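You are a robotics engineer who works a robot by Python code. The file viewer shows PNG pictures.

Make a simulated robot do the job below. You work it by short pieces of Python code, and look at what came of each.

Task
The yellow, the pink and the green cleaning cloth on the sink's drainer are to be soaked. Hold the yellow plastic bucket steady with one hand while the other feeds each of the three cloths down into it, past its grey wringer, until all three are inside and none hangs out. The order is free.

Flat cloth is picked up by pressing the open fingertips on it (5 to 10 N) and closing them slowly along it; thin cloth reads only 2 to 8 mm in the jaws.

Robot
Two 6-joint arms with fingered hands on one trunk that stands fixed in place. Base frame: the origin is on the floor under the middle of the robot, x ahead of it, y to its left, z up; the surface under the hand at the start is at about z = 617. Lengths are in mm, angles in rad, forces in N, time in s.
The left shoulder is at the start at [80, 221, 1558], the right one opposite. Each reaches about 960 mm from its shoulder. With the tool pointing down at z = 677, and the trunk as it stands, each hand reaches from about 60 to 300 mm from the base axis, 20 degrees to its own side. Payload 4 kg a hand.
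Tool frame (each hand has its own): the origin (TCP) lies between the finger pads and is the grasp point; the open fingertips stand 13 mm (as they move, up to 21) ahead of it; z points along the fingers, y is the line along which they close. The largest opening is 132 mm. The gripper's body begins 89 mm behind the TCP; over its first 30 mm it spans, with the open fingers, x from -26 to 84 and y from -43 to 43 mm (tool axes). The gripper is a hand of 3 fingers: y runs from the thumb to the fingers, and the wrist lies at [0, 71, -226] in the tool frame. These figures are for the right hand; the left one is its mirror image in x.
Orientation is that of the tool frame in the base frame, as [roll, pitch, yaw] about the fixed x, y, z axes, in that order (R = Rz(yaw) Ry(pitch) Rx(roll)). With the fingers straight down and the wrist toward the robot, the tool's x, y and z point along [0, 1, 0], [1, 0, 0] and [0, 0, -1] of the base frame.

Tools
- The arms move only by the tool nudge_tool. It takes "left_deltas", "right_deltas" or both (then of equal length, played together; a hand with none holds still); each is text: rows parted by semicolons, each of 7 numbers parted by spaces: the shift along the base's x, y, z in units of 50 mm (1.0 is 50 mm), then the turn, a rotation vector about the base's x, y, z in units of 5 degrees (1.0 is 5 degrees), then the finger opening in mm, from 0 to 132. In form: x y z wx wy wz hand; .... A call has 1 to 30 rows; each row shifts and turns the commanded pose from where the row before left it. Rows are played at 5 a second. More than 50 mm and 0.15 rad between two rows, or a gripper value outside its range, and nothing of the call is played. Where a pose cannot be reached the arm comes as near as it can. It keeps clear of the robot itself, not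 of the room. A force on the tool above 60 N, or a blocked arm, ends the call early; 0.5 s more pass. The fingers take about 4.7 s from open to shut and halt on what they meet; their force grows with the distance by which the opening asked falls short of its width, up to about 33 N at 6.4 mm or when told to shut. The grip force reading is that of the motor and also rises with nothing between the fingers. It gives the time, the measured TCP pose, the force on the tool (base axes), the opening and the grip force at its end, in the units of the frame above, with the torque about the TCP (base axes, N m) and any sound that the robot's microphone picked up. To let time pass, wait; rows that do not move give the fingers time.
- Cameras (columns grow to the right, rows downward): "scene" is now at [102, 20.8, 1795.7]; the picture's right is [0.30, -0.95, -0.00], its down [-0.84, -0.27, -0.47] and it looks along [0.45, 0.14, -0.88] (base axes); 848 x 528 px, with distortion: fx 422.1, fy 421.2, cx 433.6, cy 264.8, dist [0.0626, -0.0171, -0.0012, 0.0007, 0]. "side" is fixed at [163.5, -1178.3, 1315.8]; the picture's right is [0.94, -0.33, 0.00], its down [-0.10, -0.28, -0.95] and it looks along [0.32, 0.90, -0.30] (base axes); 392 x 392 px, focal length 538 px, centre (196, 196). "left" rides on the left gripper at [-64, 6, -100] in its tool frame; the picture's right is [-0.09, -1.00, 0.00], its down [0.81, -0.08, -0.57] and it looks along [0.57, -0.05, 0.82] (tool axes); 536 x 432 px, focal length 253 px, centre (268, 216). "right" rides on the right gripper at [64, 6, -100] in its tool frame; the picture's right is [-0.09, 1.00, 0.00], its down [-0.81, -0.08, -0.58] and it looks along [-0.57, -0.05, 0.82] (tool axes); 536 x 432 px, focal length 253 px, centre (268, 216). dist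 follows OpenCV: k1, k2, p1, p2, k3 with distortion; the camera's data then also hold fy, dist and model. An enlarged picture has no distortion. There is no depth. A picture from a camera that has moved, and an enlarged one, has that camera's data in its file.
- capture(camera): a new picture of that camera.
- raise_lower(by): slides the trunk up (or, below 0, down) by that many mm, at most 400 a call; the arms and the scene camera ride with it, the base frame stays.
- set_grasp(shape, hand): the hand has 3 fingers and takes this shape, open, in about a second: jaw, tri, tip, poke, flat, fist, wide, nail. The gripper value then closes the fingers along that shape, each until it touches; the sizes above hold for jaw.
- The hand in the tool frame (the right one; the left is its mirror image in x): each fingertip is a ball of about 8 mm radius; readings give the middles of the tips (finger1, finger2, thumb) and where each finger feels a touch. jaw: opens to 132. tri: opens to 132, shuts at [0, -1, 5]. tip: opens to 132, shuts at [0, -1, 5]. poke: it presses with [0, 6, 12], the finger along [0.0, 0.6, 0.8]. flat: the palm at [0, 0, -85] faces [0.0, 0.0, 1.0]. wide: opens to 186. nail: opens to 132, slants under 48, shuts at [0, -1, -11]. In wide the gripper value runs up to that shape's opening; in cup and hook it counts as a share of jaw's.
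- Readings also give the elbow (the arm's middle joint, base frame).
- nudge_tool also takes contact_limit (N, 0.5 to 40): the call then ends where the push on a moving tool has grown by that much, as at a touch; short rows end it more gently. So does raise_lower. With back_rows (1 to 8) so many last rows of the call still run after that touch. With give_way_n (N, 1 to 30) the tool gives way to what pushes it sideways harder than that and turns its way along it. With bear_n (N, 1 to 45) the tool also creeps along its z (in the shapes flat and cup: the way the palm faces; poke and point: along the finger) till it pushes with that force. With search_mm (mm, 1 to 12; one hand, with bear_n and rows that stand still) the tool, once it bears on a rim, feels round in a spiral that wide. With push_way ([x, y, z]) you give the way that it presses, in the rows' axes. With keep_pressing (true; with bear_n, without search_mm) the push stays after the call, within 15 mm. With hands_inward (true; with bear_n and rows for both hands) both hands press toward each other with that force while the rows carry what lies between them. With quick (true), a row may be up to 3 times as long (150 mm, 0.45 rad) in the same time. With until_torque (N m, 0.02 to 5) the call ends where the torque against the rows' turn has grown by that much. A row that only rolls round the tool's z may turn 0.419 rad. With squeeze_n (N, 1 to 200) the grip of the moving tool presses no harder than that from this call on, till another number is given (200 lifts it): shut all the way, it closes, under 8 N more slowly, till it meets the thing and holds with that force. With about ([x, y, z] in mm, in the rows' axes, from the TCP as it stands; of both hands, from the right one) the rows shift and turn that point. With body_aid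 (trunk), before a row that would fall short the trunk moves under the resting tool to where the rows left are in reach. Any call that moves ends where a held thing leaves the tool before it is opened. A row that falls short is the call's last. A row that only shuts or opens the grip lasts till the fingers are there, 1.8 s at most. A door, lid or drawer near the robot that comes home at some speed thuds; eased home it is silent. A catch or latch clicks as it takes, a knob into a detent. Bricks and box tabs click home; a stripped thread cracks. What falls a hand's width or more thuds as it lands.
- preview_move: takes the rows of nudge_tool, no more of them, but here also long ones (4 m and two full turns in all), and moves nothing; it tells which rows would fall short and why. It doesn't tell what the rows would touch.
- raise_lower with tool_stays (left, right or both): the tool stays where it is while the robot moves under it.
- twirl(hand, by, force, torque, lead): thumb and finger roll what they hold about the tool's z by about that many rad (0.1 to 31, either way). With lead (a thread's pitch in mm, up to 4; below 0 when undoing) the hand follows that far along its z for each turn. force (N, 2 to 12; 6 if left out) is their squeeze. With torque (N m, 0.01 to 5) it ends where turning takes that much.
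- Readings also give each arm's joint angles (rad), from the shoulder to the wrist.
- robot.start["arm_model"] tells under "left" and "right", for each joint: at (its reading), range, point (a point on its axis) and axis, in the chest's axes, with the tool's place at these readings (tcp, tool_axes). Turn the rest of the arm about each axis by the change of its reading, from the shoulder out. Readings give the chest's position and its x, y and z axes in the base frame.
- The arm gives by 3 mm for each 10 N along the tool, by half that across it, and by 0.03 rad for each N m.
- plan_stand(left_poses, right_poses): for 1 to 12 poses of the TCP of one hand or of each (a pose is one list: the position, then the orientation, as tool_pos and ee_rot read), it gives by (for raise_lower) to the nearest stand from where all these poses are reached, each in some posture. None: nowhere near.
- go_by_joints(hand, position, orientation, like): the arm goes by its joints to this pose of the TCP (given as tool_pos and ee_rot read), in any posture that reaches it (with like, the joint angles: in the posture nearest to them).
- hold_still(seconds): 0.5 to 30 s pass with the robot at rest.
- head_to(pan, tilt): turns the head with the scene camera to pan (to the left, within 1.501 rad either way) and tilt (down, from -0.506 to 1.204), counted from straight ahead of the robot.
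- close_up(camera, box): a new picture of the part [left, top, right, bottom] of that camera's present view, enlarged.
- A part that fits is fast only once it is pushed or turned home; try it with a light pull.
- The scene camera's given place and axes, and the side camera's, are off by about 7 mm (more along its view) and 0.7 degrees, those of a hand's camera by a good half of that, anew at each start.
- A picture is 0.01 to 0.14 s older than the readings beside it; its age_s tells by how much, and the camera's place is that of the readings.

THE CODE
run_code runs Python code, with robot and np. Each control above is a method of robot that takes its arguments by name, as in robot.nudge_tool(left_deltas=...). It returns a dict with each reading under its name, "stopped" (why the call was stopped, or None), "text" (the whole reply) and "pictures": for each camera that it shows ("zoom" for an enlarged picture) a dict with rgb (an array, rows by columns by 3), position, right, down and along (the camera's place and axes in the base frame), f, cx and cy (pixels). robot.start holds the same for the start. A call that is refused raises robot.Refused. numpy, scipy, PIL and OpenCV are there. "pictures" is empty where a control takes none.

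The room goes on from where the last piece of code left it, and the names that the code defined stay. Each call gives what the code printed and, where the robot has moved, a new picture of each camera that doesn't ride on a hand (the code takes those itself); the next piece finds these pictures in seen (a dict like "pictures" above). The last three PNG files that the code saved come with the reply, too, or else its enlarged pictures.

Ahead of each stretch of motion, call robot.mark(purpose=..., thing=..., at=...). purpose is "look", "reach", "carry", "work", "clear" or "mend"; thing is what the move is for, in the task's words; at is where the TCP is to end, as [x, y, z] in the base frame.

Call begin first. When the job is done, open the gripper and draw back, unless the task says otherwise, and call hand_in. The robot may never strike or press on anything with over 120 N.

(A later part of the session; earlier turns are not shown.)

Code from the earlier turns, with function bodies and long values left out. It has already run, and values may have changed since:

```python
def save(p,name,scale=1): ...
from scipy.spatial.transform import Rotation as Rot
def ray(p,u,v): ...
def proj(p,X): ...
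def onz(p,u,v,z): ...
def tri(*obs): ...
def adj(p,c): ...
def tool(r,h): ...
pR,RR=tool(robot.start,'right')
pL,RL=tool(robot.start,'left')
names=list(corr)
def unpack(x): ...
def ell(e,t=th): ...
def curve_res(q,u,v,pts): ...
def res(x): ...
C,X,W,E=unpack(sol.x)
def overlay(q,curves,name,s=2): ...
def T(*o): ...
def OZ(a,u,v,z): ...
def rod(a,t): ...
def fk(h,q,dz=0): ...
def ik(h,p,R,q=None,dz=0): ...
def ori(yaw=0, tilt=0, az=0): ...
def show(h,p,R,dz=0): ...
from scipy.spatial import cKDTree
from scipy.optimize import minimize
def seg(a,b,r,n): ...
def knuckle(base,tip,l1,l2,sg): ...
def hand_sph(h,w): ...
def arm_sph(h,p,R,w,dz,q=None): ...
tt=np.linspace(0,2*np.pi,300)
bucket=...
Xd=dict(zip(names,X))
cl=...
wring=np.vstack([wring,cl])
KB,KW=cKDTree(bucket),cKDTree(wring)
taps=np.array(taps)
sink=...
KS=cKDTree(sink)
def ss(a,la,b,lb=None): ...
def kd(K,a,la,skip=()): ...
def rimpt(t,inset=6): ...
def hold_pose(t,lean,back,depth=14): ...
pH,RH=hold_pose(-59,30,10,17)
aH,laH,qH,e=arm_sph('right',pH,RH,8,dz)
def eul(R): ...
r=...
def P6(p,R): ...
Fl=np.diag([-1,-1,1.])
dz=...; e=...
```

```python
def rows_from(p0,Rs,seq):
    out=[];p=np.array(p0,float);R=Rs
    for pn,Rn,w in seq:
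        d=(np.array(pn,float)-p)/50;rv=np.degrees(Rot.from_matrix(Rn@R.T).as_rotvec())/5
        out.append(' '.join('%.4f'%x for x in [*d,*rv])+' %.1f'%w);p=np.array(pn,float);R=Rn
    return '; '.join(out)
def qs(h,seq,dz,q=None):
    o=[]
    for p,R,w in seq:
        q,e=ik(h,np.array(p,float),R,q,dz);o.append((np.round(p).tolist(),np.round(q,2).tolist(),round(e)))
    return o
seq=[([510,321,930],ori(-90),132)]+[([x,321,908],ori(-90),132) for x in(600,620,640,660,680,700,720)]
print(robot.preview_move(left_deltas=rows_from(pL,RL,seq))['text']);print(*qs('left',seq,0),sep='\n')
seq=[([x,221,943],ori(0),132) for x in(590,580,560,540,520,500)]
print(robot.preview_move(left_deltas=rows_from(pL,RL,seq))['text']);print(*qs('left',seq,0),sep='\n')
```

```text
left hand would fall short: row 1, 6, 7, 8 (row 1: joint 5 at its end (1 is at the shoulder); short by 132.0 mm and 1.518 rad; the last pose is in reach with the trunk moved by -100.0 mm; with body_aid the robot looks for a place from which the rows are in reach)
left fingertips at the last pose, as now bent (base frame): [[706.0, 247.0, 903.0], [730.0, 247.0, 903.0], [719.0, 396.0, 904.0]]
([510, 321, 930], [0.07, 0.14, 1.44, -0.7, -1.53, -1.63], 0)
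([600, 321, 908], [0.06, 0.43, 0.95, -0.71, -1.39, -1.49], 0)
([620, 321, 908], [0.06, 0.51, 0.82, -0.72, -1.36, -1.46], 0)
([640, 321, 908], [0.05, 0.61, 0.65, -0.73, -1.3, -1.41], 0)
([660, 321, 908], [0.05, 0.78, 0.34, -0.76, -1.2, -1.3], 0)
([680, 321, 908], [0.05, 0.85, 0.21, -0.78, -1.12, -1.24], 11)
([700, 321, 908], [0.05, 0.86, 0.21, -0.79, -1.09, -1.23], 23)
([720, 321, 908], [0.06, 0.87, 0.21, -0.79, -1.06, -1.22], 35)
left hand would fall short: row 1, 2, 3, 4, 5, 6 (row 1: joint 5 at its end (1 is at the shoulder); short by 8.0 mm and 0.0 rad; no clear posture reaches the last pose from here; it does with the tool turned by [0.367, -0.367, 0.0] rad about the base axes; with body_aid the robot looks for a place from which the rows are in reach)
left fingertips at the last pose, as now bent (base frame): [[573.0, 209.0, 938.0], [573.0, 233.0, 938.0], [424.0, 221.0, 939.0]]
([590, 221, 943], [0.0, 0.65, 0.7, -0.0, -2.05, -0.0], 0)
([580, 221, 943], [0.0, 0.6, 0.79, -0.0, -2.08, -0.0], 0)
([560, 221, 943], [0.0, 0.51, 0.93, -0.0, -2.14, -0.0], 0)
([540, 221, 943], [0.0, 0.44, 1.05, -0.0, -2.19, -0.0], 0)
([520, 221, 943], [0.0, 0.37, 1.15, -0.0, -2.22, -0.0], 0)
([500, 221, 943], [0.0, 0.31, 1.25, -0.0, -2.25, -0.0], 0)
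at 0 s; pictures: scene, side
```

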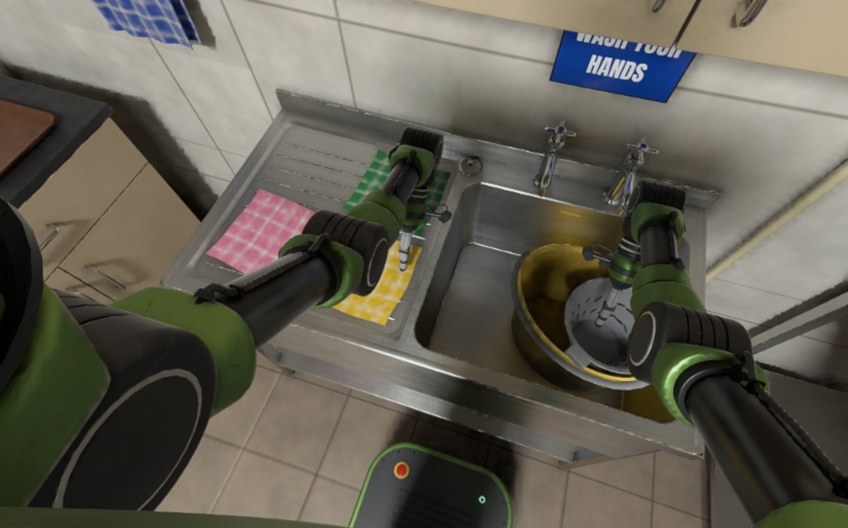

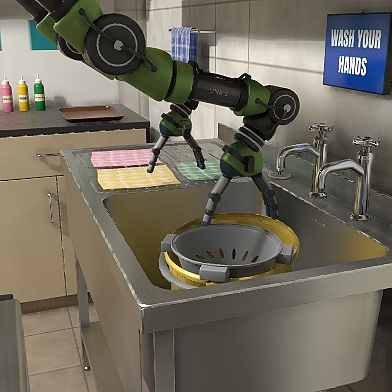

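```python
from scipy.interpolate import PchipInterpolator
print('ribs',[OZ('L',u,v,895)[0].round() for u,v in[(575,280),(725,295),(870,307),(1008,330),(420,285),(264,272),(103,245)]])
print('ribs sc',[OZ('sc',u,v,895)[0].round() for u,v in[(600,113),(565,168),(530,225),(490,283),(455,343),(408,403),(365,467),(225,682)]])
def path(wps,step=35,rstep=0.12,n=None):
    # wps: (p,R,w); smooth, eased
    Rb=wps[0][1];V=np.array([[*p,*Rot.from_matrix(R@Rb.T).as_rotvec(),w] for p,R,w in wps],float)
    def cost(V): return np.maximum(np.linalg.norm(np.diff(V[:,:3],axis=0),axis=1)/step,np.linalg.norm(np.diff(V[:,3:6],axis=0),axis=1)/rstep)
    s=np.r_[0,np.cumsum(cost(V)+1e-6)];f=PchipInterpolator(s,V);u=np.linspace(0,s[-1],400);c=np.r_[0,np.cumsum(cost(f(u))+1e-9)]
    if n is None:n=int(np.ceil(c[-1]))+2
    v=np.minimum(1,np.minimum(np.arange(1,n+1),np.arange(n,0,-1))/3);k=np.cumsum(v)/v.sum()*c[-1]
    return [(x[:3],Rot.from_rotvec(x[3:6]).as_matrix()@Rb,x[6]) for x in f(np.interp(k,c,u))]
def check(h,seq,dz,q=None,other=None):
    for p,R,w in seq:
        a,la,q,e=arm_sph(h,np.array(p,float),R,w,dz,q)
        print(np.round(p).astype(int),round(w),np.round(q,2).tolist(),round(e),'wr',*kd(KW,a,la),'|tap',*ss(a,la,taps),'|b',*kd(KB,a,la),'|s',*kd(KS,a,la),*(('|o',*ss(a,la,*other)) if other else ()))
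DZ=-170
pH,RH=hold_pose(-57,25,21,15)
_,RM=hold_pose(-57,20,36,15)
pM=np.array([715,-200,950.])
sR=path([(pR,RR,132),([665,-210,958],Rot.from_rotvec(Rot.from_matrix(RM@RR.T).as_rotvec()*.5).as_matrix()@RR,80),(pM,RM,40)],n=17)
sR=[(p,R,max(40,132-6*(i+1))) for i,(p,R,w) in enumerate(sR)]
check('right',sR,0);check('right',sR[-1:],DZ)
_,RM2=hold_pose(-57,25,25,15)
s2=path([(pM,RM,40),(pH+[-2,-3,34],RM2,40),(pH,RH,40)],step=15)
check('right',s2,DZ)
sL=path([(pL,RL,132),([580,270,940],ori(-42),110),([510,321,935],ori(-90),84)],n=17)
check('left',sL,0);check('left',sL[-1:],DZ)
print(robot.preview_move(left_deltas=rows_from(pL,RL,sL),right_deltas=rows_from(pR,RR,sR))['text'])
```

```text
ribs [np.float64(594.0), np.float64(549.0), np.float64(505.0), np.float64(459.0), np.float64(639.0), np.float64(683.0), np.float64(726.0)]
ribs sc [np.float64(814.0), np.float64(769.0), np.float64(725.0), np.float64(680.0), np.float64(636.0), np.float64(592.0), np.float64(548.0), np.float64(412.0)]
[ 604 -220  944] 126 [0.0, 0.71, 0.59, 0.01, -1.99, 0.0] 0 wr 27 tip |tap 102 fing |b 64 tip |s 161 tip
[ 610 -219  946] 120 [0.0, 0.7, 0.63, 0.02, -1.98, -0.01] 0 wr 33 tip |tap 97 fing |b 65 tip |s 164 tip
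[ 619 -217  949] 114 [0.01, 0.68, 0.67, 0.03, -1.97, -0.01] 0 wr 41 tip |tap 89 fing |b 68 tip |s 159 tip
[ 628 -216  952] 108 [0.01, 0.67, 0.71, 0.05, -1.95, -0.02] 0 wr 48 tip |tap 82 fing |b 70 tip |s 155 tip
[ 637 -215  954] 102 [0.02, 0.65, 0.75, 0.06, -1.93, -0.03] 0 wr 50 tip |tap 76 fing |b 72 tip |s 151 tip
[ 645 -213  956] 96 [0.03, 0.64, 0.77, 0.08, -1.9, -0.04] 0 wr 44 tip |tap 71 fing |b 74 tip |s 148 tip
[ 653 -212  957] 90 [0.03, 0.63, 0.8, 0.1, -1.87, -0.05] 0 wr 37 tip |tap 66 fing |b 75 tip |s 144 tip
[ 661 -211  958] 84 [0.04, 0.62, 0.82, 0.11, -1.84, -0.06] 0 wr 31 tip |tap 61 fing |b 76 tip |s 141 tip
[ 669 -209  958] 78 [0.04, 0.61, 0.83, 0.13, -1.81, -0.07] 0 wr 25 tip |tap 56 fing |b 77 tip |s 137 tip
[ 676 -208  958] 72 [0.05, 0.6, 0.85, 0.15, -1.77, -0.08] 0 wr 22 tip |tap 52 fing |b 77 tip |s 134 tip
[ 683 -207  957] 66 [0.05, 0.59, 0.86, 0.17, -1.73, -0.09] 0 wr 21 tip |tap 48 fing |b 77 tip |s 130 tip
[ 690 -205  957] 60 [0.06, 0.58, 0.87, 0.19, -1.68, -0.1] 0 wr 22 tip |tap 45 fing |b 76 tip |s 127 tip
[ 697 -204  956] 54 [0.06, 0.57, 0.87, 0.21, -1.64, -0.12] 0 wr 26 tip |tap 41 fing |b 74 tip |s 123 tip
[ 703 -203  954] 48 [0.07, 0.56, 0.87, 0.23, -1.59, -0.14] 0 wr 30 thumb |tap 38 fing |b 66 tip |s 119 tip
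[ 709 -201  952] 42 [0.07, 0.55, 0.86, 0.25, -1.54, -0.15] 0 wr 31 thumb |tap 36 fing |b 59 tip |s 115 tip
[ 713 -200  951] 40 [0.08, 0.55, 0.86, 0.27, -1.5, -0.17] 0 wr 31 thumb |tap 33 fing |b 55 tip |s 112 tip
[ 715 -200  950] 40 [0.08, 0.55, 0.85, 0.27, -1.49, -0.18] 0 wr 31 thumb |tap 32 fing |b 52 tip |s 110 tip
[ 715 -200  950] 40 [0.08, 0.53, 1.38, 0.3, -1.98, -0.03] 0 wr 31 thumb |tap 32 fing |b 52 tip |s 110 tip
[ 717 -199  946] 40 [0.08, 0.55, 1.34, 0.31, -1.97, -0.04] 0 wr 29 thumb |tap 30 fing |b 49 tip |s 106 tip
[ 722 -198  938] 40 [0.09, 0.59, 1.25, 0.33, -1.97, -0.05] 0 wr 25 thumb |tap 24 fing |b 41 tip |s 97 tip
[ 728 -197  925] 40 [0.1, 0.64, 1.12, 0.35, -1.95, -0.08] 0 wr 17 thumb |tap 17 fing |b 29 tip |s 86 tip
[ 732 -195  911] 40 [0.1, 0.7, 0.99, 0.36, -1.93, -0.1] 0 wr 12 thumb |tap 15 fing |b 20 tip |s 79 tip
[ 734 -194  897] 40 [0.1, 0.74, 0.87, 0.37, -1.9, -0.12] 0 wr 9 thumb |tap 23 fing |b 13 tip |s 75 fing
[ 735 -193  882] 40 [0.1, 0.78, 0.75, 0.36, -1.85, -0.13] 0 wr 9 thumb |tap 33 fing |b 11 tip |s 71 fing
[ 736 -192  873] 40 [0.1, 0.82, 0.66, 0.36, -1.82, -0.15] 0 wr 10 thumb |tap 39 fing |b 11 tip |s 69 fing
[ 736 -191  868] 40 [0.1, 0.83, 0.62, 0.36, -1.8, -0.15] 0 wr 10 thumb |tap 43 fing |b 10 tip |s 67 fing
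[600 223 943] 131 [0.0, 0.71, 0.59, -0.02, -2.0, -0.04] 0 wr 319 cam |tap 235 cam |b 233 cam |s 25 tip
[599 228 943] 129 [0.0, 0.7, 0.6, -0.07, -2.0, -0.11] 0 wr 322 cam |tap 242 cam |b 237 cam |s 25 tip
[598 235 942] 126 [0.0, 0.68, 0.63, -0.15, -2.0, -0.22] 0 wr 329 cam |tap 250 wrist |b 243 cam |s 24 tip
[595 242 942] 123 [0.0, 0.66, 0.68, -0.22, -2.0, -0.34] 0 wr 335 cam |tap 252 wrist |b 244 tip |s 24 tip
[592 249 941] 120 [0.0, 0.63, 0.73, -0.29, -2.0, -0.45] 0 wr 343 cam |tap 254 wrist |b 245 tip |s 23 tip
[588 256 941] 116 [0.0, 0.59, 0.79, -0.36, -1.98, -0.57] 0 wr 352 cam |tap 258 wrist |b 247 tip |s 23 tip
[584 263 941] 113 [0.0, 0.56, 0.85, -0.42, -1.97, -0.68] 0 wr 361 cam |tap 262 wrist |b 249 tip |s 23 tip
[580 270 940] 110 [0.0, 0.52, 0.91, -0.48, -1.94, -0.79] 0 wr 369 tip |tap 267 wrist |b 252 tip |s 22 tip
[575 277 939] 107 [0.01, 0.48, 0.97, -0.53, -1.91, -0.91] 0 wr 371 tip |tap 273 wrist |b 257 tip |s 21 tip
[569 283 939] 104 [0.01, 0.44, 1.04, -0.58, -1.87, -1.02] 0 wr 375 fing |tap 280 wrist |b 262 tip |s 21 tip
[561 290 938] 100 [0.02, 0.39, 1.11, -0.62, -1.83, -1.12] 0 wr 379 fing |tap 289 wrist |b 269 tip |s 20 tip
[553 296 938] 97 [0.02, 0.34, 1.18, -0.65, -1.78, -1.23] 0 wr 384 fing |tap 299 wrist |b 277 tip |s 20 tip
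[543 303 937] 94 [0.03, 0.29, 1.25, -0.68, -1.73, -1.33] 0 wr 389 fing |tap 312 wrist |b 286 fing |s 19 tip
[533 309 936] 91 [0.04, 0.24, 1.32, -0.69, -1.67, -1.44] 0 wr 395 fing |tap 325 wrist |b 296 fing |s 18 tip
[522 315 936] 87 [0.05, 0.19, 1.39, -0.7, -1.61, -1.54] 0 wr 403 fing |tap 340 wrist |b 304 fing |s 18 tip
[514 319 935] 85 [0.06, 0.15, 1.43, -0.7, -1.56, -1.6] 0 wr 407 fing |tap 350 wrist |b 310 fing |s 17 tip
[510 321 935] 84 [0.07, 0.14, 1.45, -0.7, -1.54, -1.64] 0 wr 409 fing |tap 356 wrist |b 313 fing |s 17 tip
[510 321 935] 84 [0.07, 0.21, 1.87, -0.75, -1.91, -1.96] 0 wr 399 elbow |tap 352 wrist |b 313 fing |s 17 tip
every row is in reach
left fingertips at the last pose, as now bent (base frame): [[497.0, 248.0, 930.0], [521.0, 248.0, 930.0], [509.0, 397.0, 931.0]]
right fingertips at the last pose, as now bent (base frame): [[774.0, -197.0, 995.0], [775.0, -221.0, 988.0], [655.0, -191.0, 904.0]]
at 0 s; pictures: scene, side
```

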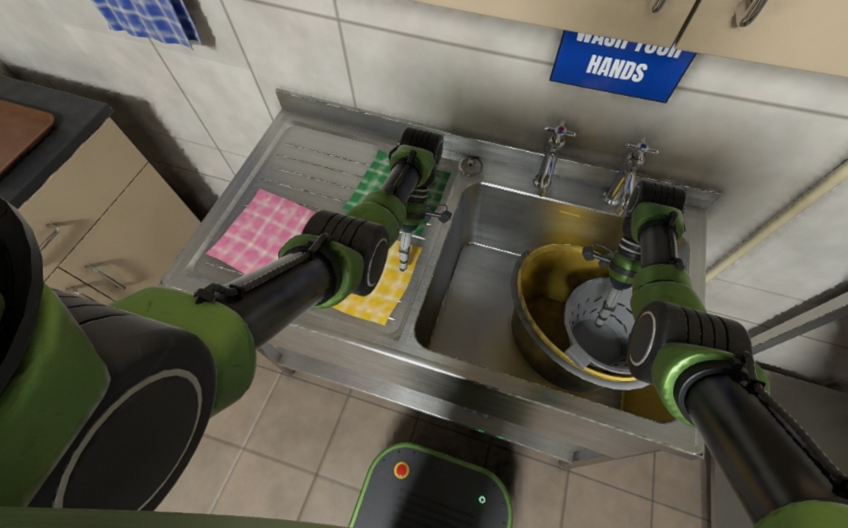

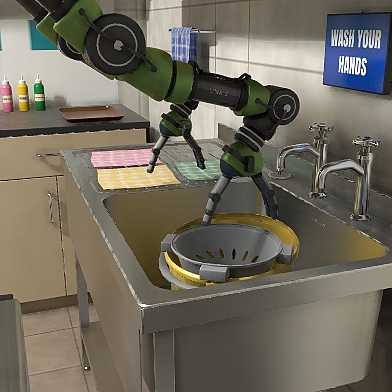

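```python
pH,RH=hold_pose(-56,25,21,15)
_,RM=hold_pose(-56,23,29,15)
pM=np.array([724,-189,912.])
def slerp(Ra,Rb,s): return Rot.from_rotvec(Rot.from_matrix(Rb@Ra.T).as_rotvec()*s).as_matrix()@Ra
sR=path([(pR,RR,132),([660,-203,948],slerp(RR,RM,.5),80),([705,-191,936],slerp(RR,RM,.85),50),(pM,RM,40)],n=18)
sR=[(p,R,max(38,132-6.5*(i+1))) for i,(p,R,w) in enumerate(sR)]
check('right',[(p,R,min(132,w+14)) for p,R,w in sR],0);check('right',sR[-1:],DZ)
sL=path([(pL,RL,132),([595,272,938],ori(-42),110),([524,320,935],ori(-90),84)],n=18)
print([x[1][4] for x in qs('left',sL,0)])
print(robot.preview_move(left_deltas=rows_from(pL,RL,sL),right_deltas=rows_from(pR,RR,sR))['text'])
aH,laH,qH,e=arm_sph('right',pH,RH,8,DZ);print(pH,np.round(qH,2).tolist())
qn=np.array([.1,.9,.8,-.7,-1.4,-1.5])
check('left',[([747,320,905],ori(-90),80),([747,320,905],ori(-100),80),([525,570,905],ori(-90),80),
([524,320,1080],ori(-100,20,0),4),([580,120,1080],ori(-115,20,-10),4),([642,-124,1070],ori(-125,10,-35),4),([642,-124,950],ori(-125,10,-35),4),([642,-124,870],ori(-125,10,-35),4),([642,-128,810],ori(-125,10,-35),4),([642,-128,810],ori(-125,10,-35),50)],DZ,qn,(aH,laH))
```

```text
[ 603 -219  943] 132 [0.0, 0.71, 0.59, 0.01, -1.99, -0.0] 0 wr 28 tip |tap 102 fing |b 62 tip |s 158 tip
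[ 608 -218  944] 132 [0.0, 0.7, 0.61, 0.02, -1.98, -0.01] 0 wr 33 tip |tap 97 fing |b 62 tip |s 160 tip
[ 615 -216  946] 126 [0.01, 0.69, 0.64, 0.04, -1.96, -0.02] 0 wr 39 tip |tap 91 fing |b 63 tip |s 156 tip
[ 623 -214  947] 120 [0.01, 0.69, 0.66, 0.06, -1.94, -0.03] 0 wr 44 tip |tap 85 fing |b 64 tip |s 153 tip
[ 630 -211  947] 114 [0.02, 0.68, 0.67, 0.07, -1.92, -0.04] 0 wr 48 tip |tap 80 fing |b 65 tip |s 149 tip
[ 638 -209  948] 107 [0.03, 0.68, 0.68, 0.09, -1.89, -0.05] 0 wr 43 tip |tap 75 fing |b 65 tip |s 146 tip
[ 646 -207  948] 100 [0.03, 0.68, 0.68, 0.11, -1.86, -0.06] 0 wr 36 tip |tap 69 fing |b 65 tip |s 142 tip
[ 653 -205  948] 94 [0.04, 0.68, 0.68, 0.13, -1.83, -0.07] 0 wr 28 tip |tap 64 fing |b 65 tip |s 138 tip
[ 661 -203  948] 88 [0.04, 0.68, 0.68, 0.15, -1.8, -0.09] 0 wr 21 tip |tap 59 fing |b 65 tip |s 134 tip
[ 669 -200  947] 81 [0.05, 0.68, 0.67, 0.17, -1.76, -0.1] 0 wr 15 tip |tap 53 fing |b 64 tip |s 130 tip
[ 678 -198  946] 74 [0.05, 0.69, 0.65, 0.19, -1.71, -0.12] 0 wr 11 tip |tap 48 fing |b 63 tip |s 125 tip
[ 686 -195  944] 68 [0.06, 0.7, 0.61, 0.21, -1.66, -0.14] 0 wr 11 tip |tap 43 fing |b 60 tip |s 119 tip
[ 694 -193  941] 62 [0.06, 0.72, 0.56, 0.23, -1.6, -0.16] 0 wr 16 tip |tap 37 fing |b 57 tip |s 114 tip
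[ 702 -191  937] 55 [0.07, 0.75, 0.49, 0.26, -1.53, -0.19] 0 wr 19 thumb |tap 31 fing |b 53 tip |s 108 tip
[ 711 -190  932] 52 [0.07, 0.81, 0.35, 0.28, -1.42, -0.23] 0 wr 20 thumb |tap 26 fing |b 48 tip |s 100 tip
[ 718 -189  922] 52 [0.08, 0.86, 0.21, 0.31, -1.3, -0.28] 4 wr 14 thumb |tap 22 fing |b 40 tip |s 91 tip
[ 722 -189  915] 52 [0.08, 0.84, 0.21, 0.32, -1.26, -0.29] 8 wr 8 thumb |tap 22 fing |b 35 tip |s 85 tip
[ 724 -189  912] 52 [0.08, 0.84, 0.21, 0.33, -1.25, -0.3] 11 wr 6 thumb |tap 22 fing |b 31 tip |s 83 tip
[ 724 -189  912] 38 [0.08, 0.63, 1.11, 0.34, -1.94, -0.08] 0 wr 8 thumb |tap 25 fing |b 27 tip |s 88 tip
[-2.0, -1.99, -1.99, -1.98, -1.97, -1.95, -1.93, -1.91, -1.88, -1.85, -1.82, -1.78, -1.74, -1.7, -1.65, -1.59, -1.56, -1.54]
right hand would fall short: row 17, 18 (row 17: the arm is stretched; short by 9.0 mm and 0.017 rad; the last pose is in reach with the trunk moved by -150.0 mm; with body_aid the robot looks for a place from which the rows are in reach)
left fingertips at the last pose, as now bent (base frame): [[510.0, 246.0, 930.0], [534.0, 246.0, 930.0], [523.0, 395.0, 931.0]]
right fingertips at the last pose, as now bent (base frame): [[787.0, -186.0, 950.0], [789.0, -208.0, 942.0], [659.0, -179.0, 874.0]]
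[ 736.2 -188.5  868.1] [0.09, 0.84, 0.6, 0.36, -1.79, -0.17]
[747 320 905] 80 [0.04, 0.99, 0.45, -0.7, -1.44, -1.52] 0 wr 409 elbow |tap 233 wrist |b 306 fing |s -4 tip |o 322 upper-upper
[747 320 905] 80 [0.05, 0.89, 0.64, -0.69, -1.4, -1.72] 0 wr 399 elbow |tap 237 wrist |b 306 fing |s -4 tip |o 322 upper-upper
[525 570 905] 80 [0.56, 0.42, 1.46, -0.58, -1.48, -2.2] 0 wr 500 upper |tap 535 wrist |b 459 upper |s -3 tip |o 322 upper-upper
[ 524  320 1080] 4 [0.08, 0.24, 2.28, -0.68, -1.88, -2.13] 0 wr 422 elbow |tap 406 fing |b 384 elbow |s 119 elbow |o 322 upper-upper
[ 580  120 1080] 4 [-0.37, 0.37, 2.06, -0.81, -1.89, -2.0] 0 wr 300 fing |tap 235 tip |b 235 tip |s 113 upper |o 233 wrist-upper
[ 642 -124 1070] 4 [-0.66, 0.83, 1.24, -0.74, -1.85, -1.75] 0 wr 154 tip |tap 145 thumb |b 187 tip |s 197 upper |o 59 fing-fore
[ 642 -124  950] 4 [-0.66, 0.73, 1.07, -0.71, -1.64, -1.57] 0 wr 49 tip |tap 115 thumb |b 84 tip |s 159 elbow |o 20 wrist-fore
[ 642 -124  870] 4 [-0.66, 0.73, 0.83, -0.71, -1.46, -1.41] 0 wr 4 fing |tap 124 body |b 32 thumb |s 133 elbow |o 12 wrist-fore
[ 642 -128  810] 4 [-0.66, 0.85, 0.43, -0.75, -1.25, -1.22] 0 wr 8 body |tap 140 body |b 10 cam |s 139 elbow |o 40 fore-fore
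[ 642 -128  810] 50 [-0.66, 0.85, 0.43, -0.75, -1.25, -1.22] 0 wr 8 body |tap 140 body |b 8 thumb |s 139 elbow |o 40 fore-fore
at 0 s; pictures: scene, side
```

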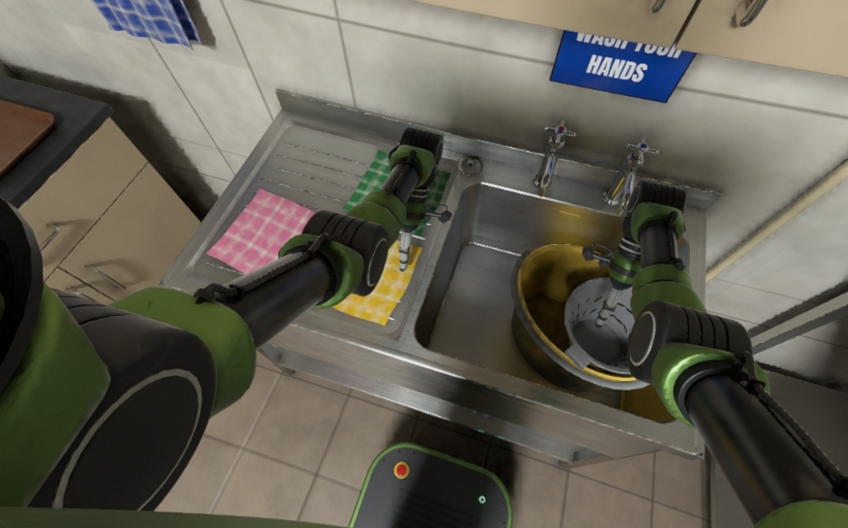

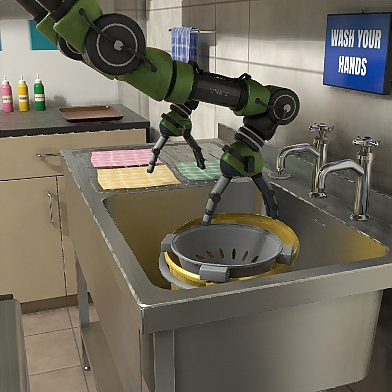

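```python
def clr(p,R,w,aH,q=np.array([-.6,.8,.8,-.7,-1.4,-1.4])):
    a,la,q,e=arm_sph('left',np.array(p,float),R,w,DZ,q)
    d=np.linalg.norm(a[:,None,:3]-aH[None,:,:3],axis=2)-a[:,None,3]-aH[None,:,3]
    return (KW.query(a[:,:3])[0]-a[:,3]).min(),(KB.query(a[:,:3])[0]-a[:,3]).min(),d.min(),q
for lean in(25,32):
  p_,R_=hold_pose(-55,lean,21,15);a_,la_,q_,e=arm_sph('right',p_,R_,8,DZ);a2,la2,_,_=arm_sph('right',p_,R_,36,DZ);print('lean',lean,np.round(q_,2).tolist(),kd(KW,a2,la2))
  for yaw in(-110,-125):
    for tilt,az in[(12,-60),(18,-60),(18,-85)]:
        R=ori(yaw,tilt,az);o=[]
        for z in(900,860,820):
            def f(x):
                c=clr([x[0],x[1],z],R,36,a_);return -min(c[0],c[1],c[2]-25)+.15*np.hypot(x[0]-648,x[1]+120)
            s=minimize(f,[646,-120],method='Nelder-Mead',options=dict(maxfev=40,initial_simplex=[[646,-120],[654,-120],[646,-112]]))
            c=clr([*s.x,z],R,36,a_);o.append((np.round(s.x).tolist(),z,[round(k) for k in c[:3]],round(float(c[3][2]),2)))
        print(yaw,tilt,az,o)
```

```text
lean 25 [0.09, 0.85, 0.58, 0.35, -1.79, -0.18] (13, 'thumb')
-110 12 -60 [([641.0, -97.0], 900, [32, 19, 44], 0.97), ([644.0, -114.0], 860, [7, 5, 30], 0.74), ([636.0, -129.0], 820, [10, 9, 34], 0.45)]
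-110 18 -60 [([640.0, -108.0], 900, [24, 24, 49], 1.08), ([648.0, -121.0], 860, [4, 4, 35], 0.86), ([644.0, -135.0], 820, [10, 10, 36], 0.62)]
-110 18 -85 [([632.0, -108.0], 900, [24, 24, 49], 1.01), ([648.0, -126.0], 860, [5, 5, 30], 0.68), ([639.0, -136.0], 820, [10, 10, 35], 0.42)]
-125 12 -60 [([634.0, -98.0], 900, [30, 23, 48], 1.12), ([643.0, -113.0], 860, [7, 7, 32], 0.89), ([645.0, -134.0], 820, [11, 11, 38], 0.55)]
-125 18 -60 [([637.0, -106.0], 900, [26, 26, 51], 1.19), ([648.0, -120.0], 860, [6, 6, 35], 0.97), ([653.0, -141.0], 820, [11, 11, 39], 0.67)]
-125 18 -85 [([629.0, -106.0], 900, [25, 25, 50], 1.14), ([643.0, -124.0], 860, [5, 5, 30], 0.88), ([639.0, -136.0], 820, [10, 10, 43], 0.67)]
lean 32 [0.13, 0.93, 0.39, 0.42, -1.72, -0.32] (10, 'thumb')
-110 12 -60 [([641.0, -106.0], 900, [25, 25, 50], 0.94), ([650.0, -119.0], 860, [6, 6, 37], 0.66), ([643.0, -132.0], 820, [10, 10, 36], 0.21)]
-110 18 -60 [([646.0, -110.0], 900, [25, 25, 50], 1.04), ([648.0, -121.0], 860, [4, 4, 39], 0.86), ([645.0, -135.0], 820, [10, 10, 36], 0.61)]
-110 18 -85 [([639.0, -111.0], 900, [24, 24, 49], 0.97), ([648.0, -126.0], 860, [5, 5, 34], 0.68), ([640.0, -136.0], 820, [10, 10, 36], 0.42)]
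-125 12 -60 [([638.0, -104.0], 900, [26, 26, 51], 1.08), ([650.0, -117.0], 860, [8, 8, 36], 0.83), ([645.0, -134.0], 820, [11, 11, 44], 0.55)]
-125 18 -60 [([648.0, -111.0], 900, [27, 27, 52], 1.12), ([648.0, -120.0], 860, [6, 6, 46], 0.97), ([653.0, -141.0], 820, [11, 11, 40], 0.66)]
-125 18 -85 [([641.0, -112.0], 900, [26, 26, 51], 1.06), ([647.0, -126.0], 860, [6, 6, 39], 0.85), ([644.0, -139.0], 820, [10, 10, 44], 0.6)]
at 0 s; pictures: none, as the robot has not moved
```

```python
pH,RH=hold_pose(-56,28,21,15)
_,RM=hold_pose(-56,25,33,15)
pM=np.array([712,-188,929.])
sR=path([(pR,RR,132),([660,-200,951],slerp(RR,RM,.45),80),([700,-190,942],slerp(RR,RM,.82),50),(pM,RM,40)],n=18)
sR=[(p,R,max(38,132-6.5*(i+1))) for i,(p,R,w) in enumerate(sR)]
check('right',[(p,R,min(132,w+14)) for p,R,w in sR[7:]],0);check('right',sR[-1:],DZ)
s2=path([(pM,RM,38),(pH+[-3,0,28],slerp(RM,RH,.7),38),(pH,RH,38)],step=15)
check('right',s2,DZ)
print(robot.preview_move(left_deltas=rows_from(pL,RL,sL),right_deltas=rows_from(pR,RR,sR))['text'])
aH,laH,qH,e=arm_sph('right',pH,RH,8,DZ)
check('left',[([650,-118,z],ori(yaw,0,-35),50) for yaw in(-170,-190) for z in(1080,950,900,860,820)],DZ,np.array([-.6,.8,.8,-.5,-1.2,-2.2]),(aH,laH))
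```

```text
[ 659 -200  951] 94 [0.03, 0.67, 0.71, 0.13, -1.82, -0.08] 0 wr 25 tip |tap 59 fing |b 69 tip |s 135 tip
[ 666 -198  951] 88 [0.04, 0.66, 0.72, 0.15, -1.79, -0.1] 0 wr 19 tip |tap 55 fing |b 69 tip |s 132 tip
[ 673 -196  950] 81 [0.04, 0.66, 0.71, 0.18, -1.75, -0.11] 0 wr 14 tip |tap 50 fing |b 68 tip |s 128 tip
[ 681 -194  949] 74 [0.05, 0.66, 0.71, 0.2, -1.71, -0.13] 0 wr 12 tip |tap 46 fing |b 67 tip |s 124 tip
[ 688 -193  947] 68 [0.06, 0.66, 0.7, 0.22, -1.67, -0.15] 0 wr 14 tip |tap 42 fing |b 65 tip |s 120 tip
[ 694 -191  945] 62 [0.06, 0.66, 0.69, 0.24, -1.62, -0.18] 0 wr 18 tip |tap 39 fing |b 62 tip |s 116 tip
[ 699 -190  942] 55 [0.07, 0.65, 0.67, 0.26, -1.58, -0.2] 0 wr 21 thumb |tap 37 fing |b 60 tip |s 113 tip
[ 704 -189  939] 52 [0.08, 0.65, 0.66, 0.29, -1.53, -0.23] 0 wr 21 thumb |tap 34 fing |b 57 tip |s 109 tip
[ 708 -189  934] 52 [0.09, 0.65, 0.63, 0.31, -1.47, -0.26] 0 wr 17 thumb |tap 32 fing |b 53 tip |s 104 tip
[ 711 -188  931] 52 [0.09, 0.65, 0.61, 0.33, -1.44, -0.29] 0 wr 14 thumb |tap 31 fing |b 49 tip |s 101 tip
[ 712 -188  929] 52 [0.09, 0.65, 0.6, 0.34, -1.42, -0.3] 0 wr 13 thumb |tap 31 fing |b 47 tip |s 99 tip
[ 712 -188  929] 38 [0.09, 0.55, 1.27, 0.37, -1.96, -0.1] 0 wr 14 thumb |tap 33 fing |b 44 tip |s 104 tip
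[ 715 -188  926] 38 [0.1, 0.58, 1.23, 0.37, -1.96, -0.1] 0 wr 13 thumb |tap 30 fing |b 40 tip |s 100 tip
[ 721 -188  919] 38 [0.1, 0.62, 1.14, 0.38, -1.95, -0.11] 0 wr 11 thumb |tap 25 fing |b 32 tip |s 92 tip
[ 729 -188  908] 38 [0.1, 0.68, 0.99, 0.38, -1.92, -0.13] 0 wr 9 thumb |tap 23 fing |b 22 tip |s 82 tip
[ 733 -189  895] 38 [0.11, 0.74, 0.85, 0.39, -1.89, -0.16] 0 wr 10 thumb |tap 27 fing |b 14 tip |s 75 fing
[ 735 -189  882] 38 [0.11, 0.8, 0.7, 0.39, -1.84, -0.19] 0 wr 11 thumb |tap 34 fing |b 11 tip |s 71 fing
[ 736 -189  873] 38 [0.11, 0.84, 0.6, 0.39, -1.8, -0.21] 0 wr 10 thumb |tap 40 fing |b 10 tip |s 67 fing
[ 736 -189  868] 38 [0.11, 0.86, 0.55, 0.39, -1.77, -0.22] 0 wr 10 thumb |tap 43 fing |b 9 tip |s 66 fing
every row is in reach
left fingertips at the last pose, as now bent (base frame): [[510.0, 246.0, 930.0], [534.0, 246.0, 930.0], [523.0, 395.0, 931.0]]
right fingertips at the last pose, as now bent (base frame): [[772.0, -185.0, 971.0], [775.0, -207.0, 963.0], [650.0, -179.0, 886.0]]
[ 650 -118 1080] 50 [-0.61, 0.82, 1.3, -0.47, -1.58, -2.49] 0 wr 162 tip |tap 124 tip |b 189 tip |s 195 upper |o 75 tip-cam
[ 650 -118  950] 50 [-0.61, 0.7, 1.13, -0.49, -1.32, -2.36] 0 wr 42 tip |tap 88 thumb |b 66 tip |s 156 elbow |o 32 thumb-cam
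[ 650 -118  900] 50 [-0.61, 0.69, 1.0, -0.51, -1.2, -2.29] 0 wr 20 fing |tap 97 thumb |b 33 tip |s 136 thumb |o 16 body-cam
[ 650 -118  860] 50 [-0.61, 0.7, 0.87, -0.54, -1.1, -2.22] 0 wr 13 fing |tap 105 body |b 17 thumb |s 125 elbow |o 17 body-cam
[ 650 -118  820] 50 [-0.61, 0.73, 0.69, -0.58, -0.97, -2.13] 0 wr 24 fing |tap 115 body |b 3 thumb |s 119 elbow |o 26 flange-cam
[ 650 -118 1080] 50 [-0.58, 0.78, 1.37, -0.26, -1.5, -2.81] 0 wr 164 tip |tap 131 tip |b 190 tip |s 184 upper |o 69 tip-cam
[ 650 -118  950] 50 [-0.58, 0.66, 1.2, -0.27, -1.22, -2.73] 0 wr 48 tip |tap 100 thumb |b 69 tip |s 148 elbow |o 13 thumb-cam
[ 650 -118  900] 50 [-0.58, 0.64, 1.09, -0.29, -1.09, -2.69] 0 wr 31 fing |tap 101 cam |b 38 tip |s 127 elbow |o 12 body-cam
[ 650 -118  860] 50 [-0.58, 0.64, 0.97, -0.31, -0.98, -2.65] 0 wr 29 fing |tap 103 cam |b 23 thumb |s 114 elbow |o 12 body-cam
[ 650 -118  820] 50 [-0.58, 0.66, 0.81, -0.34, -0.85, -2.59] 0 wr 23 cam |tap 115 cam |b 11 thumb |s 106 elbow |o 29 flange-cam
at 0 s; pictures: scene, side
```

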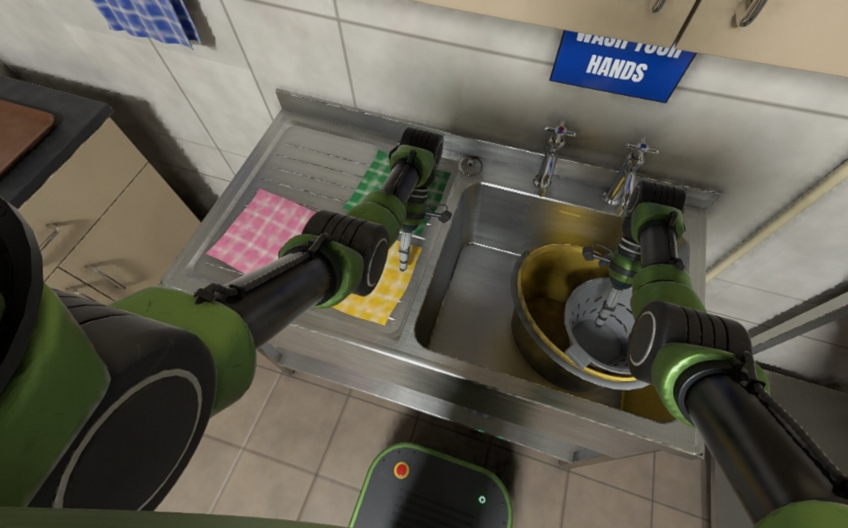

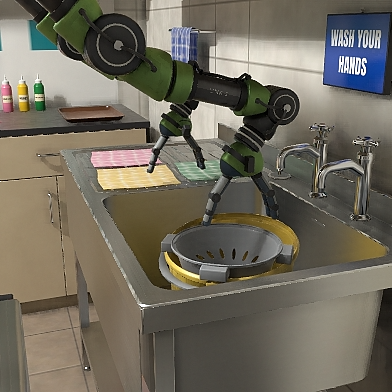

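```python
robot.mark(purpose='reach',thing='yellow plastic bucket (rim), left hand over the yellow cloth',at=[float(x) for x in pH])
r=robot.nudge_tool(left_deltas=rows_from(pL,RL,sL),right_deltas=rows_from(pR,RR,sR))
print(r['text']);last=r
def cap(c,box=None):
    p=robot.capture(camera=c)['pictures'][c] if box is None else robot.close_up(camera=c,box=box)['pictures']['zoom']
    if c=='scene':return adj(p,C[0])
    if c=='side':return adj(p,C[1])
    return p
pr=cap('right');overlay(pr,[ell(E)[::5],ell([*W,W[3],0])[::10]],'r.png')
pd=cap('side',[170,130,330,290]);save(pd,'d.png',3)
ps=cap('scene',[490,190,690,380]);save(ps,'s.png',2)
```

```text
t: 4.9
left_tool_pos: [520.8, 321.8, 934.5]
left_ee_rot: [3.135, 0.0, -0.004]
left_wrist_force: [-0.1, 0.1, -0.5]
left_moment: [0.02, -0.02, -0.01]
left_width: 86.5
left_gripper_force: 0.1
left_shape: jaw
left_fingertips: [[-12.0, 49.2, 5.8], [11.9, 49.6, 5.5], [-0.5, -51.1, 4.5]]
left_joint angles: [0.07, 0.155, 0.0, 1.435, -0.691, -1.536, -1.637]
left_elbow: [177.2, 227.0, 1193.9]
right_tool_pos: [709.4, -188.3, 930.3]
right_ee_rot: [2.524, -0.362, 1.681]
right_wrist_force: [0.5, 0.5, -0.4]
right_moment: [0.03, -0.01, -0.02]
right_width: 38.0
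right_gripper_force: 0.1
right_shape: jaw
right_fingertips: [[12.4, 27.3, 5.6], [-12.0, 27.4, 5.1], [-0.1, -27.6, 3.4]]
right_joint angles: [0.096, 0.613, 0.0, 0.675, 0.339, -1.45, -0.29]
right_elbow: [326.7, -244.1, 1276.7]
left joints allow a turn about the tool's z of: [1.222, -0.873]
right joints allow a turn about the tool's z of: [3.316, -2.618]
trunk travel left (down, up): [-811.0, 29.0]
chest position: [4.4, -0.5, 1558.0]
chest axes: [[1.0, 0.0, -0.0029], [0.0, 1.0, 0.0], [0.0029, 0.0, 1.0]]
head pan, tilt: [0.307, 1.073]
at 5 s; pictures: scene, side, r.png, d.png, s.png
```

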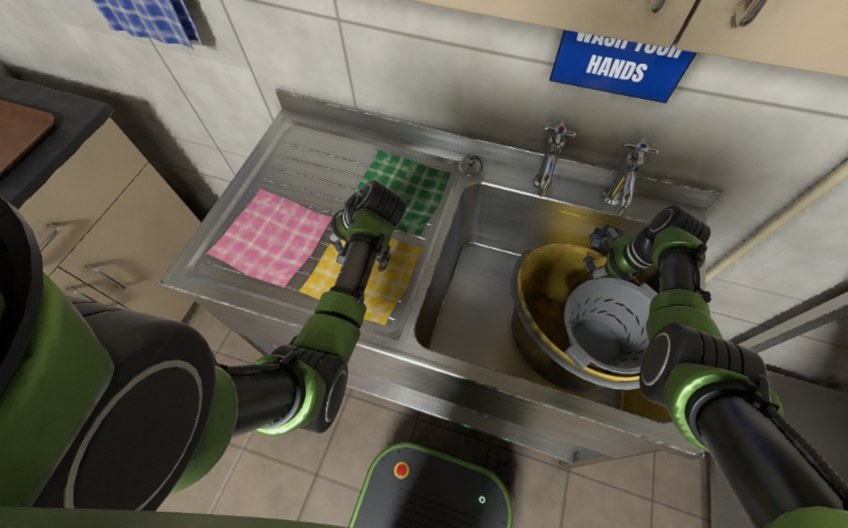

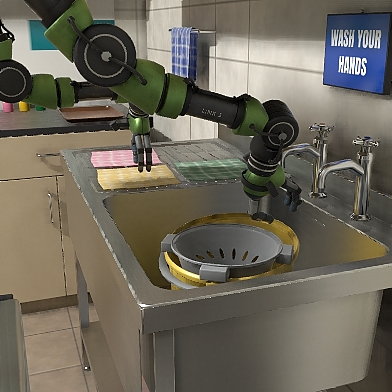

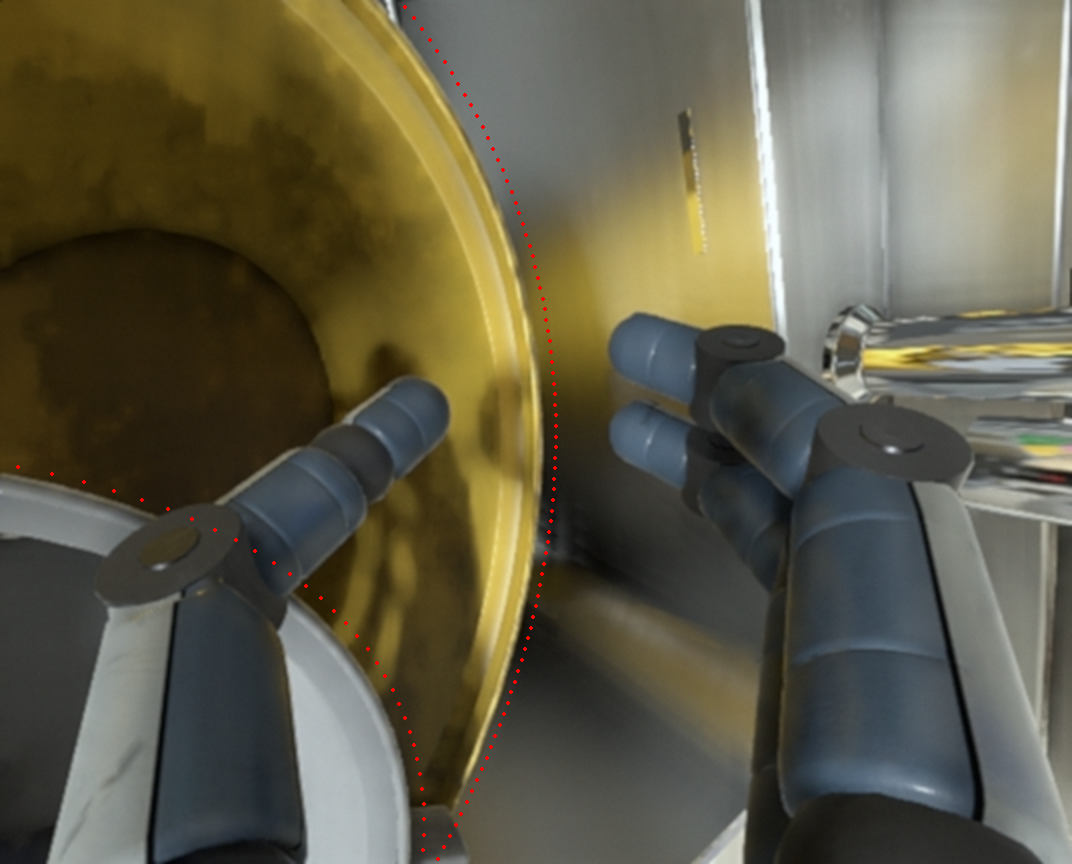

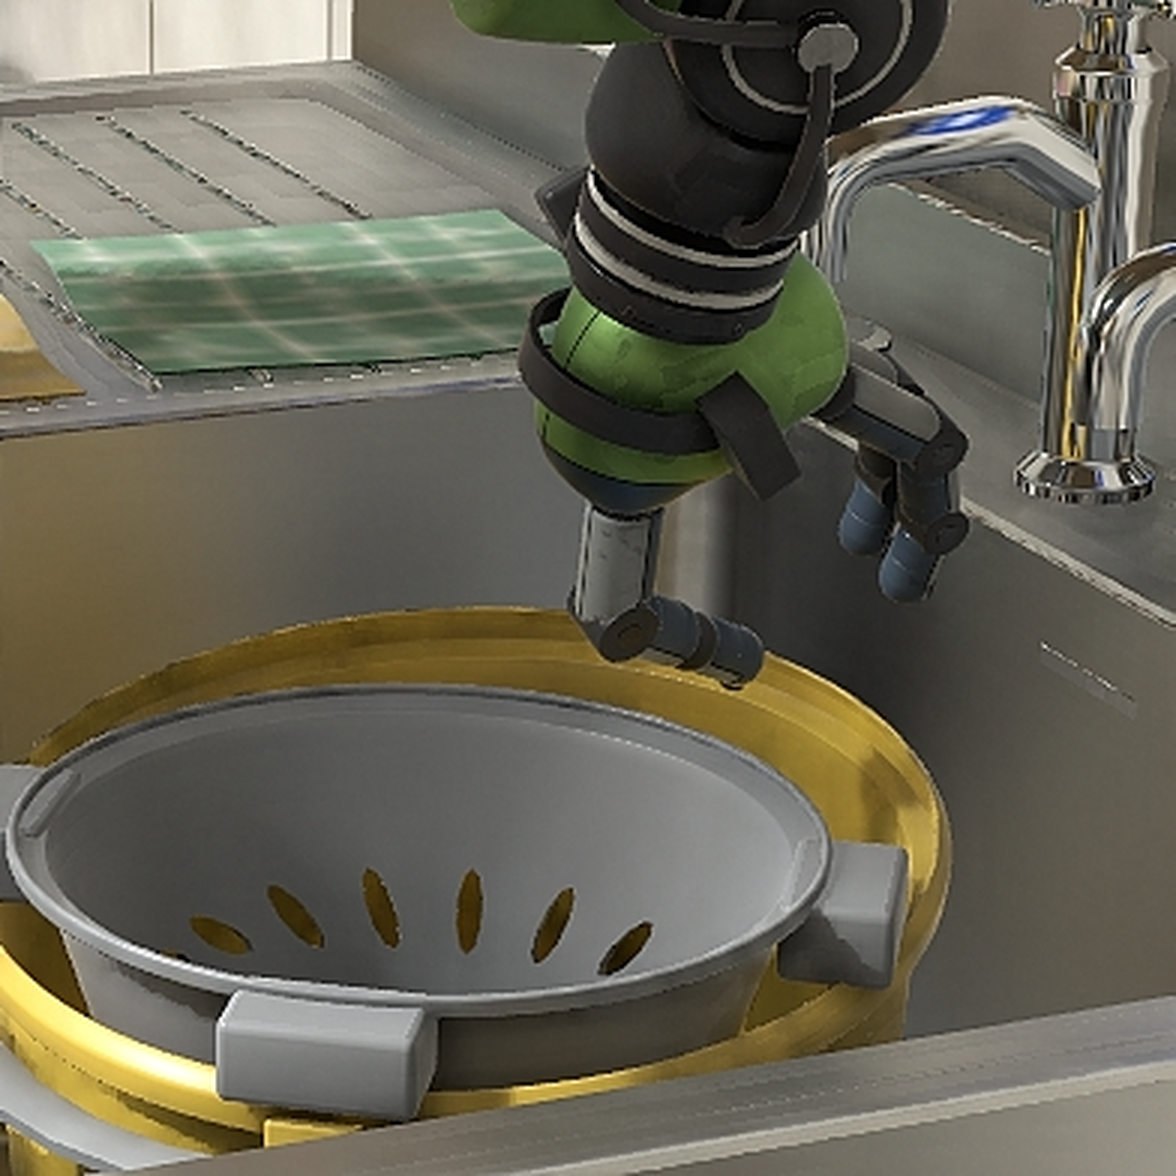

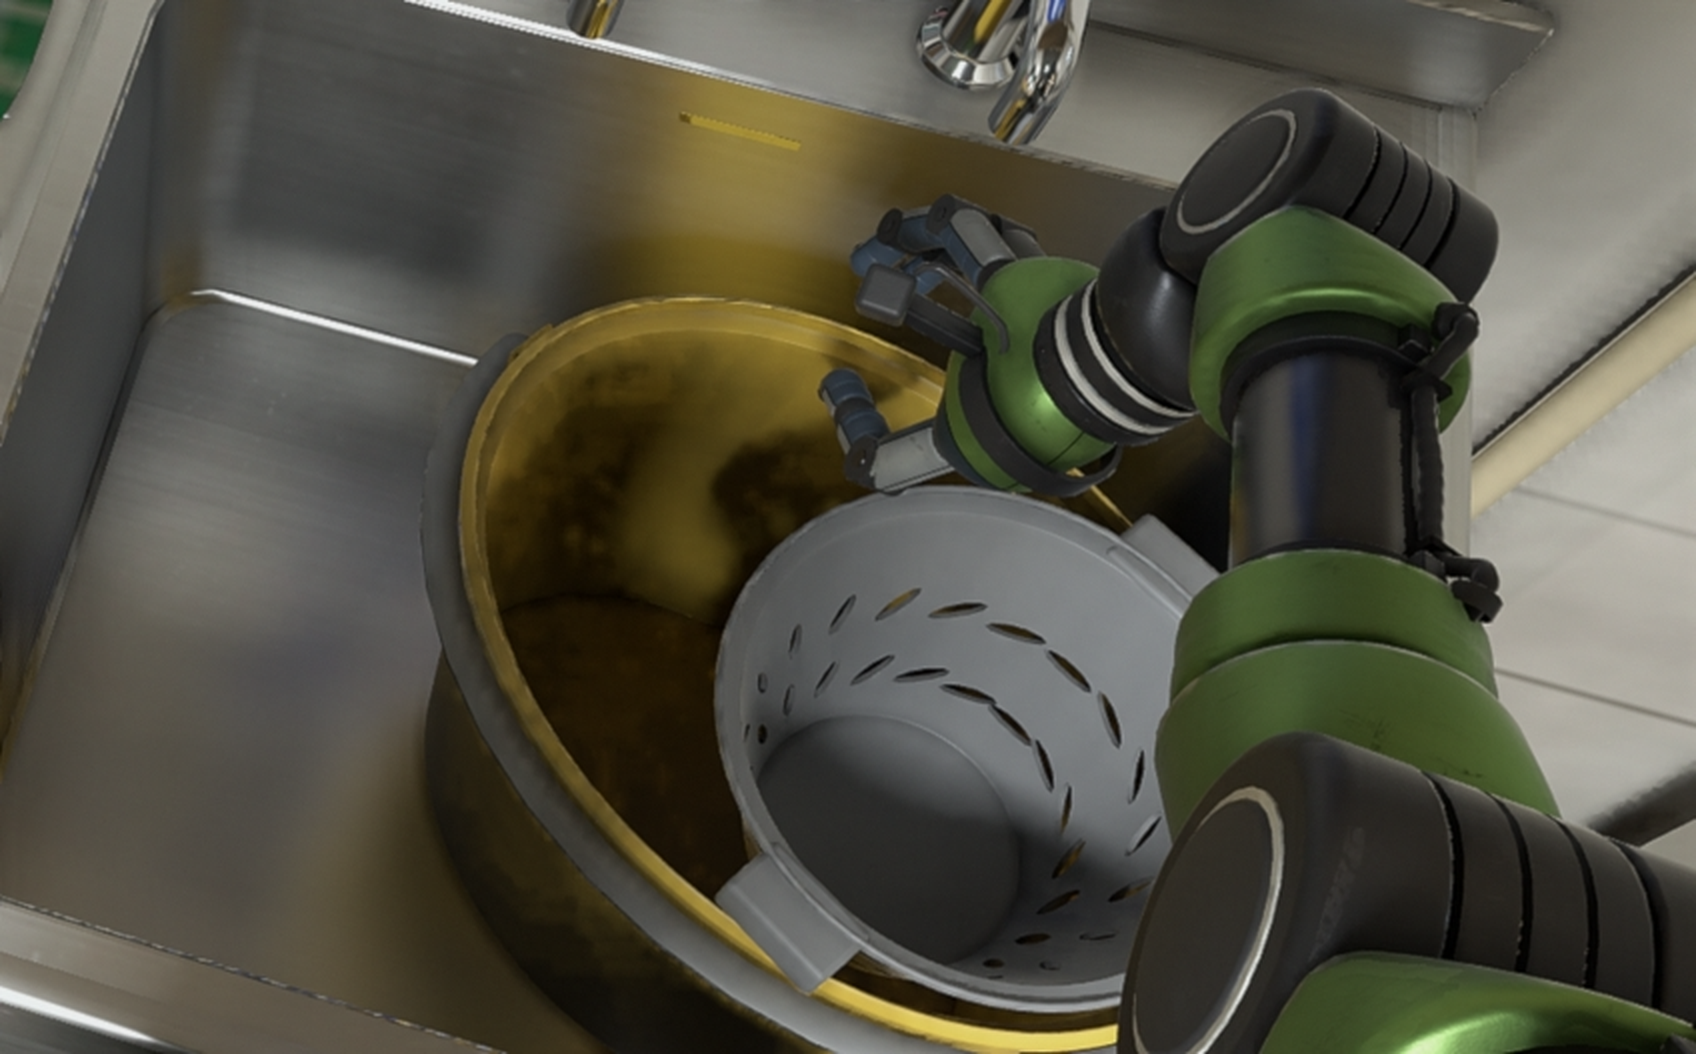

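```python
p_,R_=tool(last,'right')
print('thumb knuckle',R_.T@(tri((ps,868/2,466/2),(pd,622/3,628/3))[0]-p_),knuckle([0,-30,-88],[0,-28,4],50,53.5,-1))
print('finger knuckle',R_.T@(tri((ps,945/2,212/2),(pr,890/2,437/2))[0]-p_),knuckle([12,30,-85],[12,27,5],51.5,50,1))
robot.mark(purpose='reach',thing='yellow plastic bucket (rim)',at=[float(x) for x in pH])
r=robot.raise_lower(by=-170,tool_stays='both');print(r['text']);last=r
pr=cap('right');overlay(pr,[ell(E)[::5],ell([*W,W[3],0])[::10]],'r.png')
```

```text
thumb knuckle [  1.3 -53.2 -36.6] [  0.  -52.7 -43.5]
finger knuckle [ 14.7  53.6 -34.8] [ 12.   51.9 -38.4]
t: 8.0
left_tool_pos: [519.9, 320.2, 936.3]
left_ee_rot: [3.135, 0.0, -0.004]
left_wrist_force: [-0.9, -0.1, 0.6]
left_moment: [-0.01, -0.03, 0.0]
left_width: 86.5
left_gripper_force: 0.1
left_shape: jaw
left_fingertips: [[-12.0, 49.2, 5.8], [11.9, 49.6, 5.5], [-0.5, -51.1, 4.5]]
left_joint angles: [0.07, 0.227, 0.0, 1.852, -0.742, -1.908, -1.958]
left_elbow: [199.6, 232.0, 1031.7]
right_tool_pos: [709.5, -187.3, 929.9]
right_ee_rot: [2.52, -0.361, 1.682]
right_wrist_force: [0.0, -0.5, 0.6]
right_moment: [-0.01, 0.01, 0.03]
right_width: 38.0
right_gripper_force: 0.0
right_shape: jaw
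right_fingertips: [[12.4, 27.3, 5.6], [-12.0, 27.4, 5.1], [-0.1, -27.6, 3.4]]
right_joint angles: [0.096, 0.538, 0.0, 1.312, 0.367, -1.979, -0.096]
right_elbow: [301.3, -241.3, 1082.4]
trunk travel left (down, up): [-641.0, 199.0]
chest position: [4.4, -0.5, 1387.6]
chest axes: [[1.0, 0.0, -0.0029], [0.0, 1.0, 0.0], [0.0029, 0.0, 1.0]]
head pan, tilt: [0.307, 1.073]
at 8 s; pictures: scene, side, r.png
```

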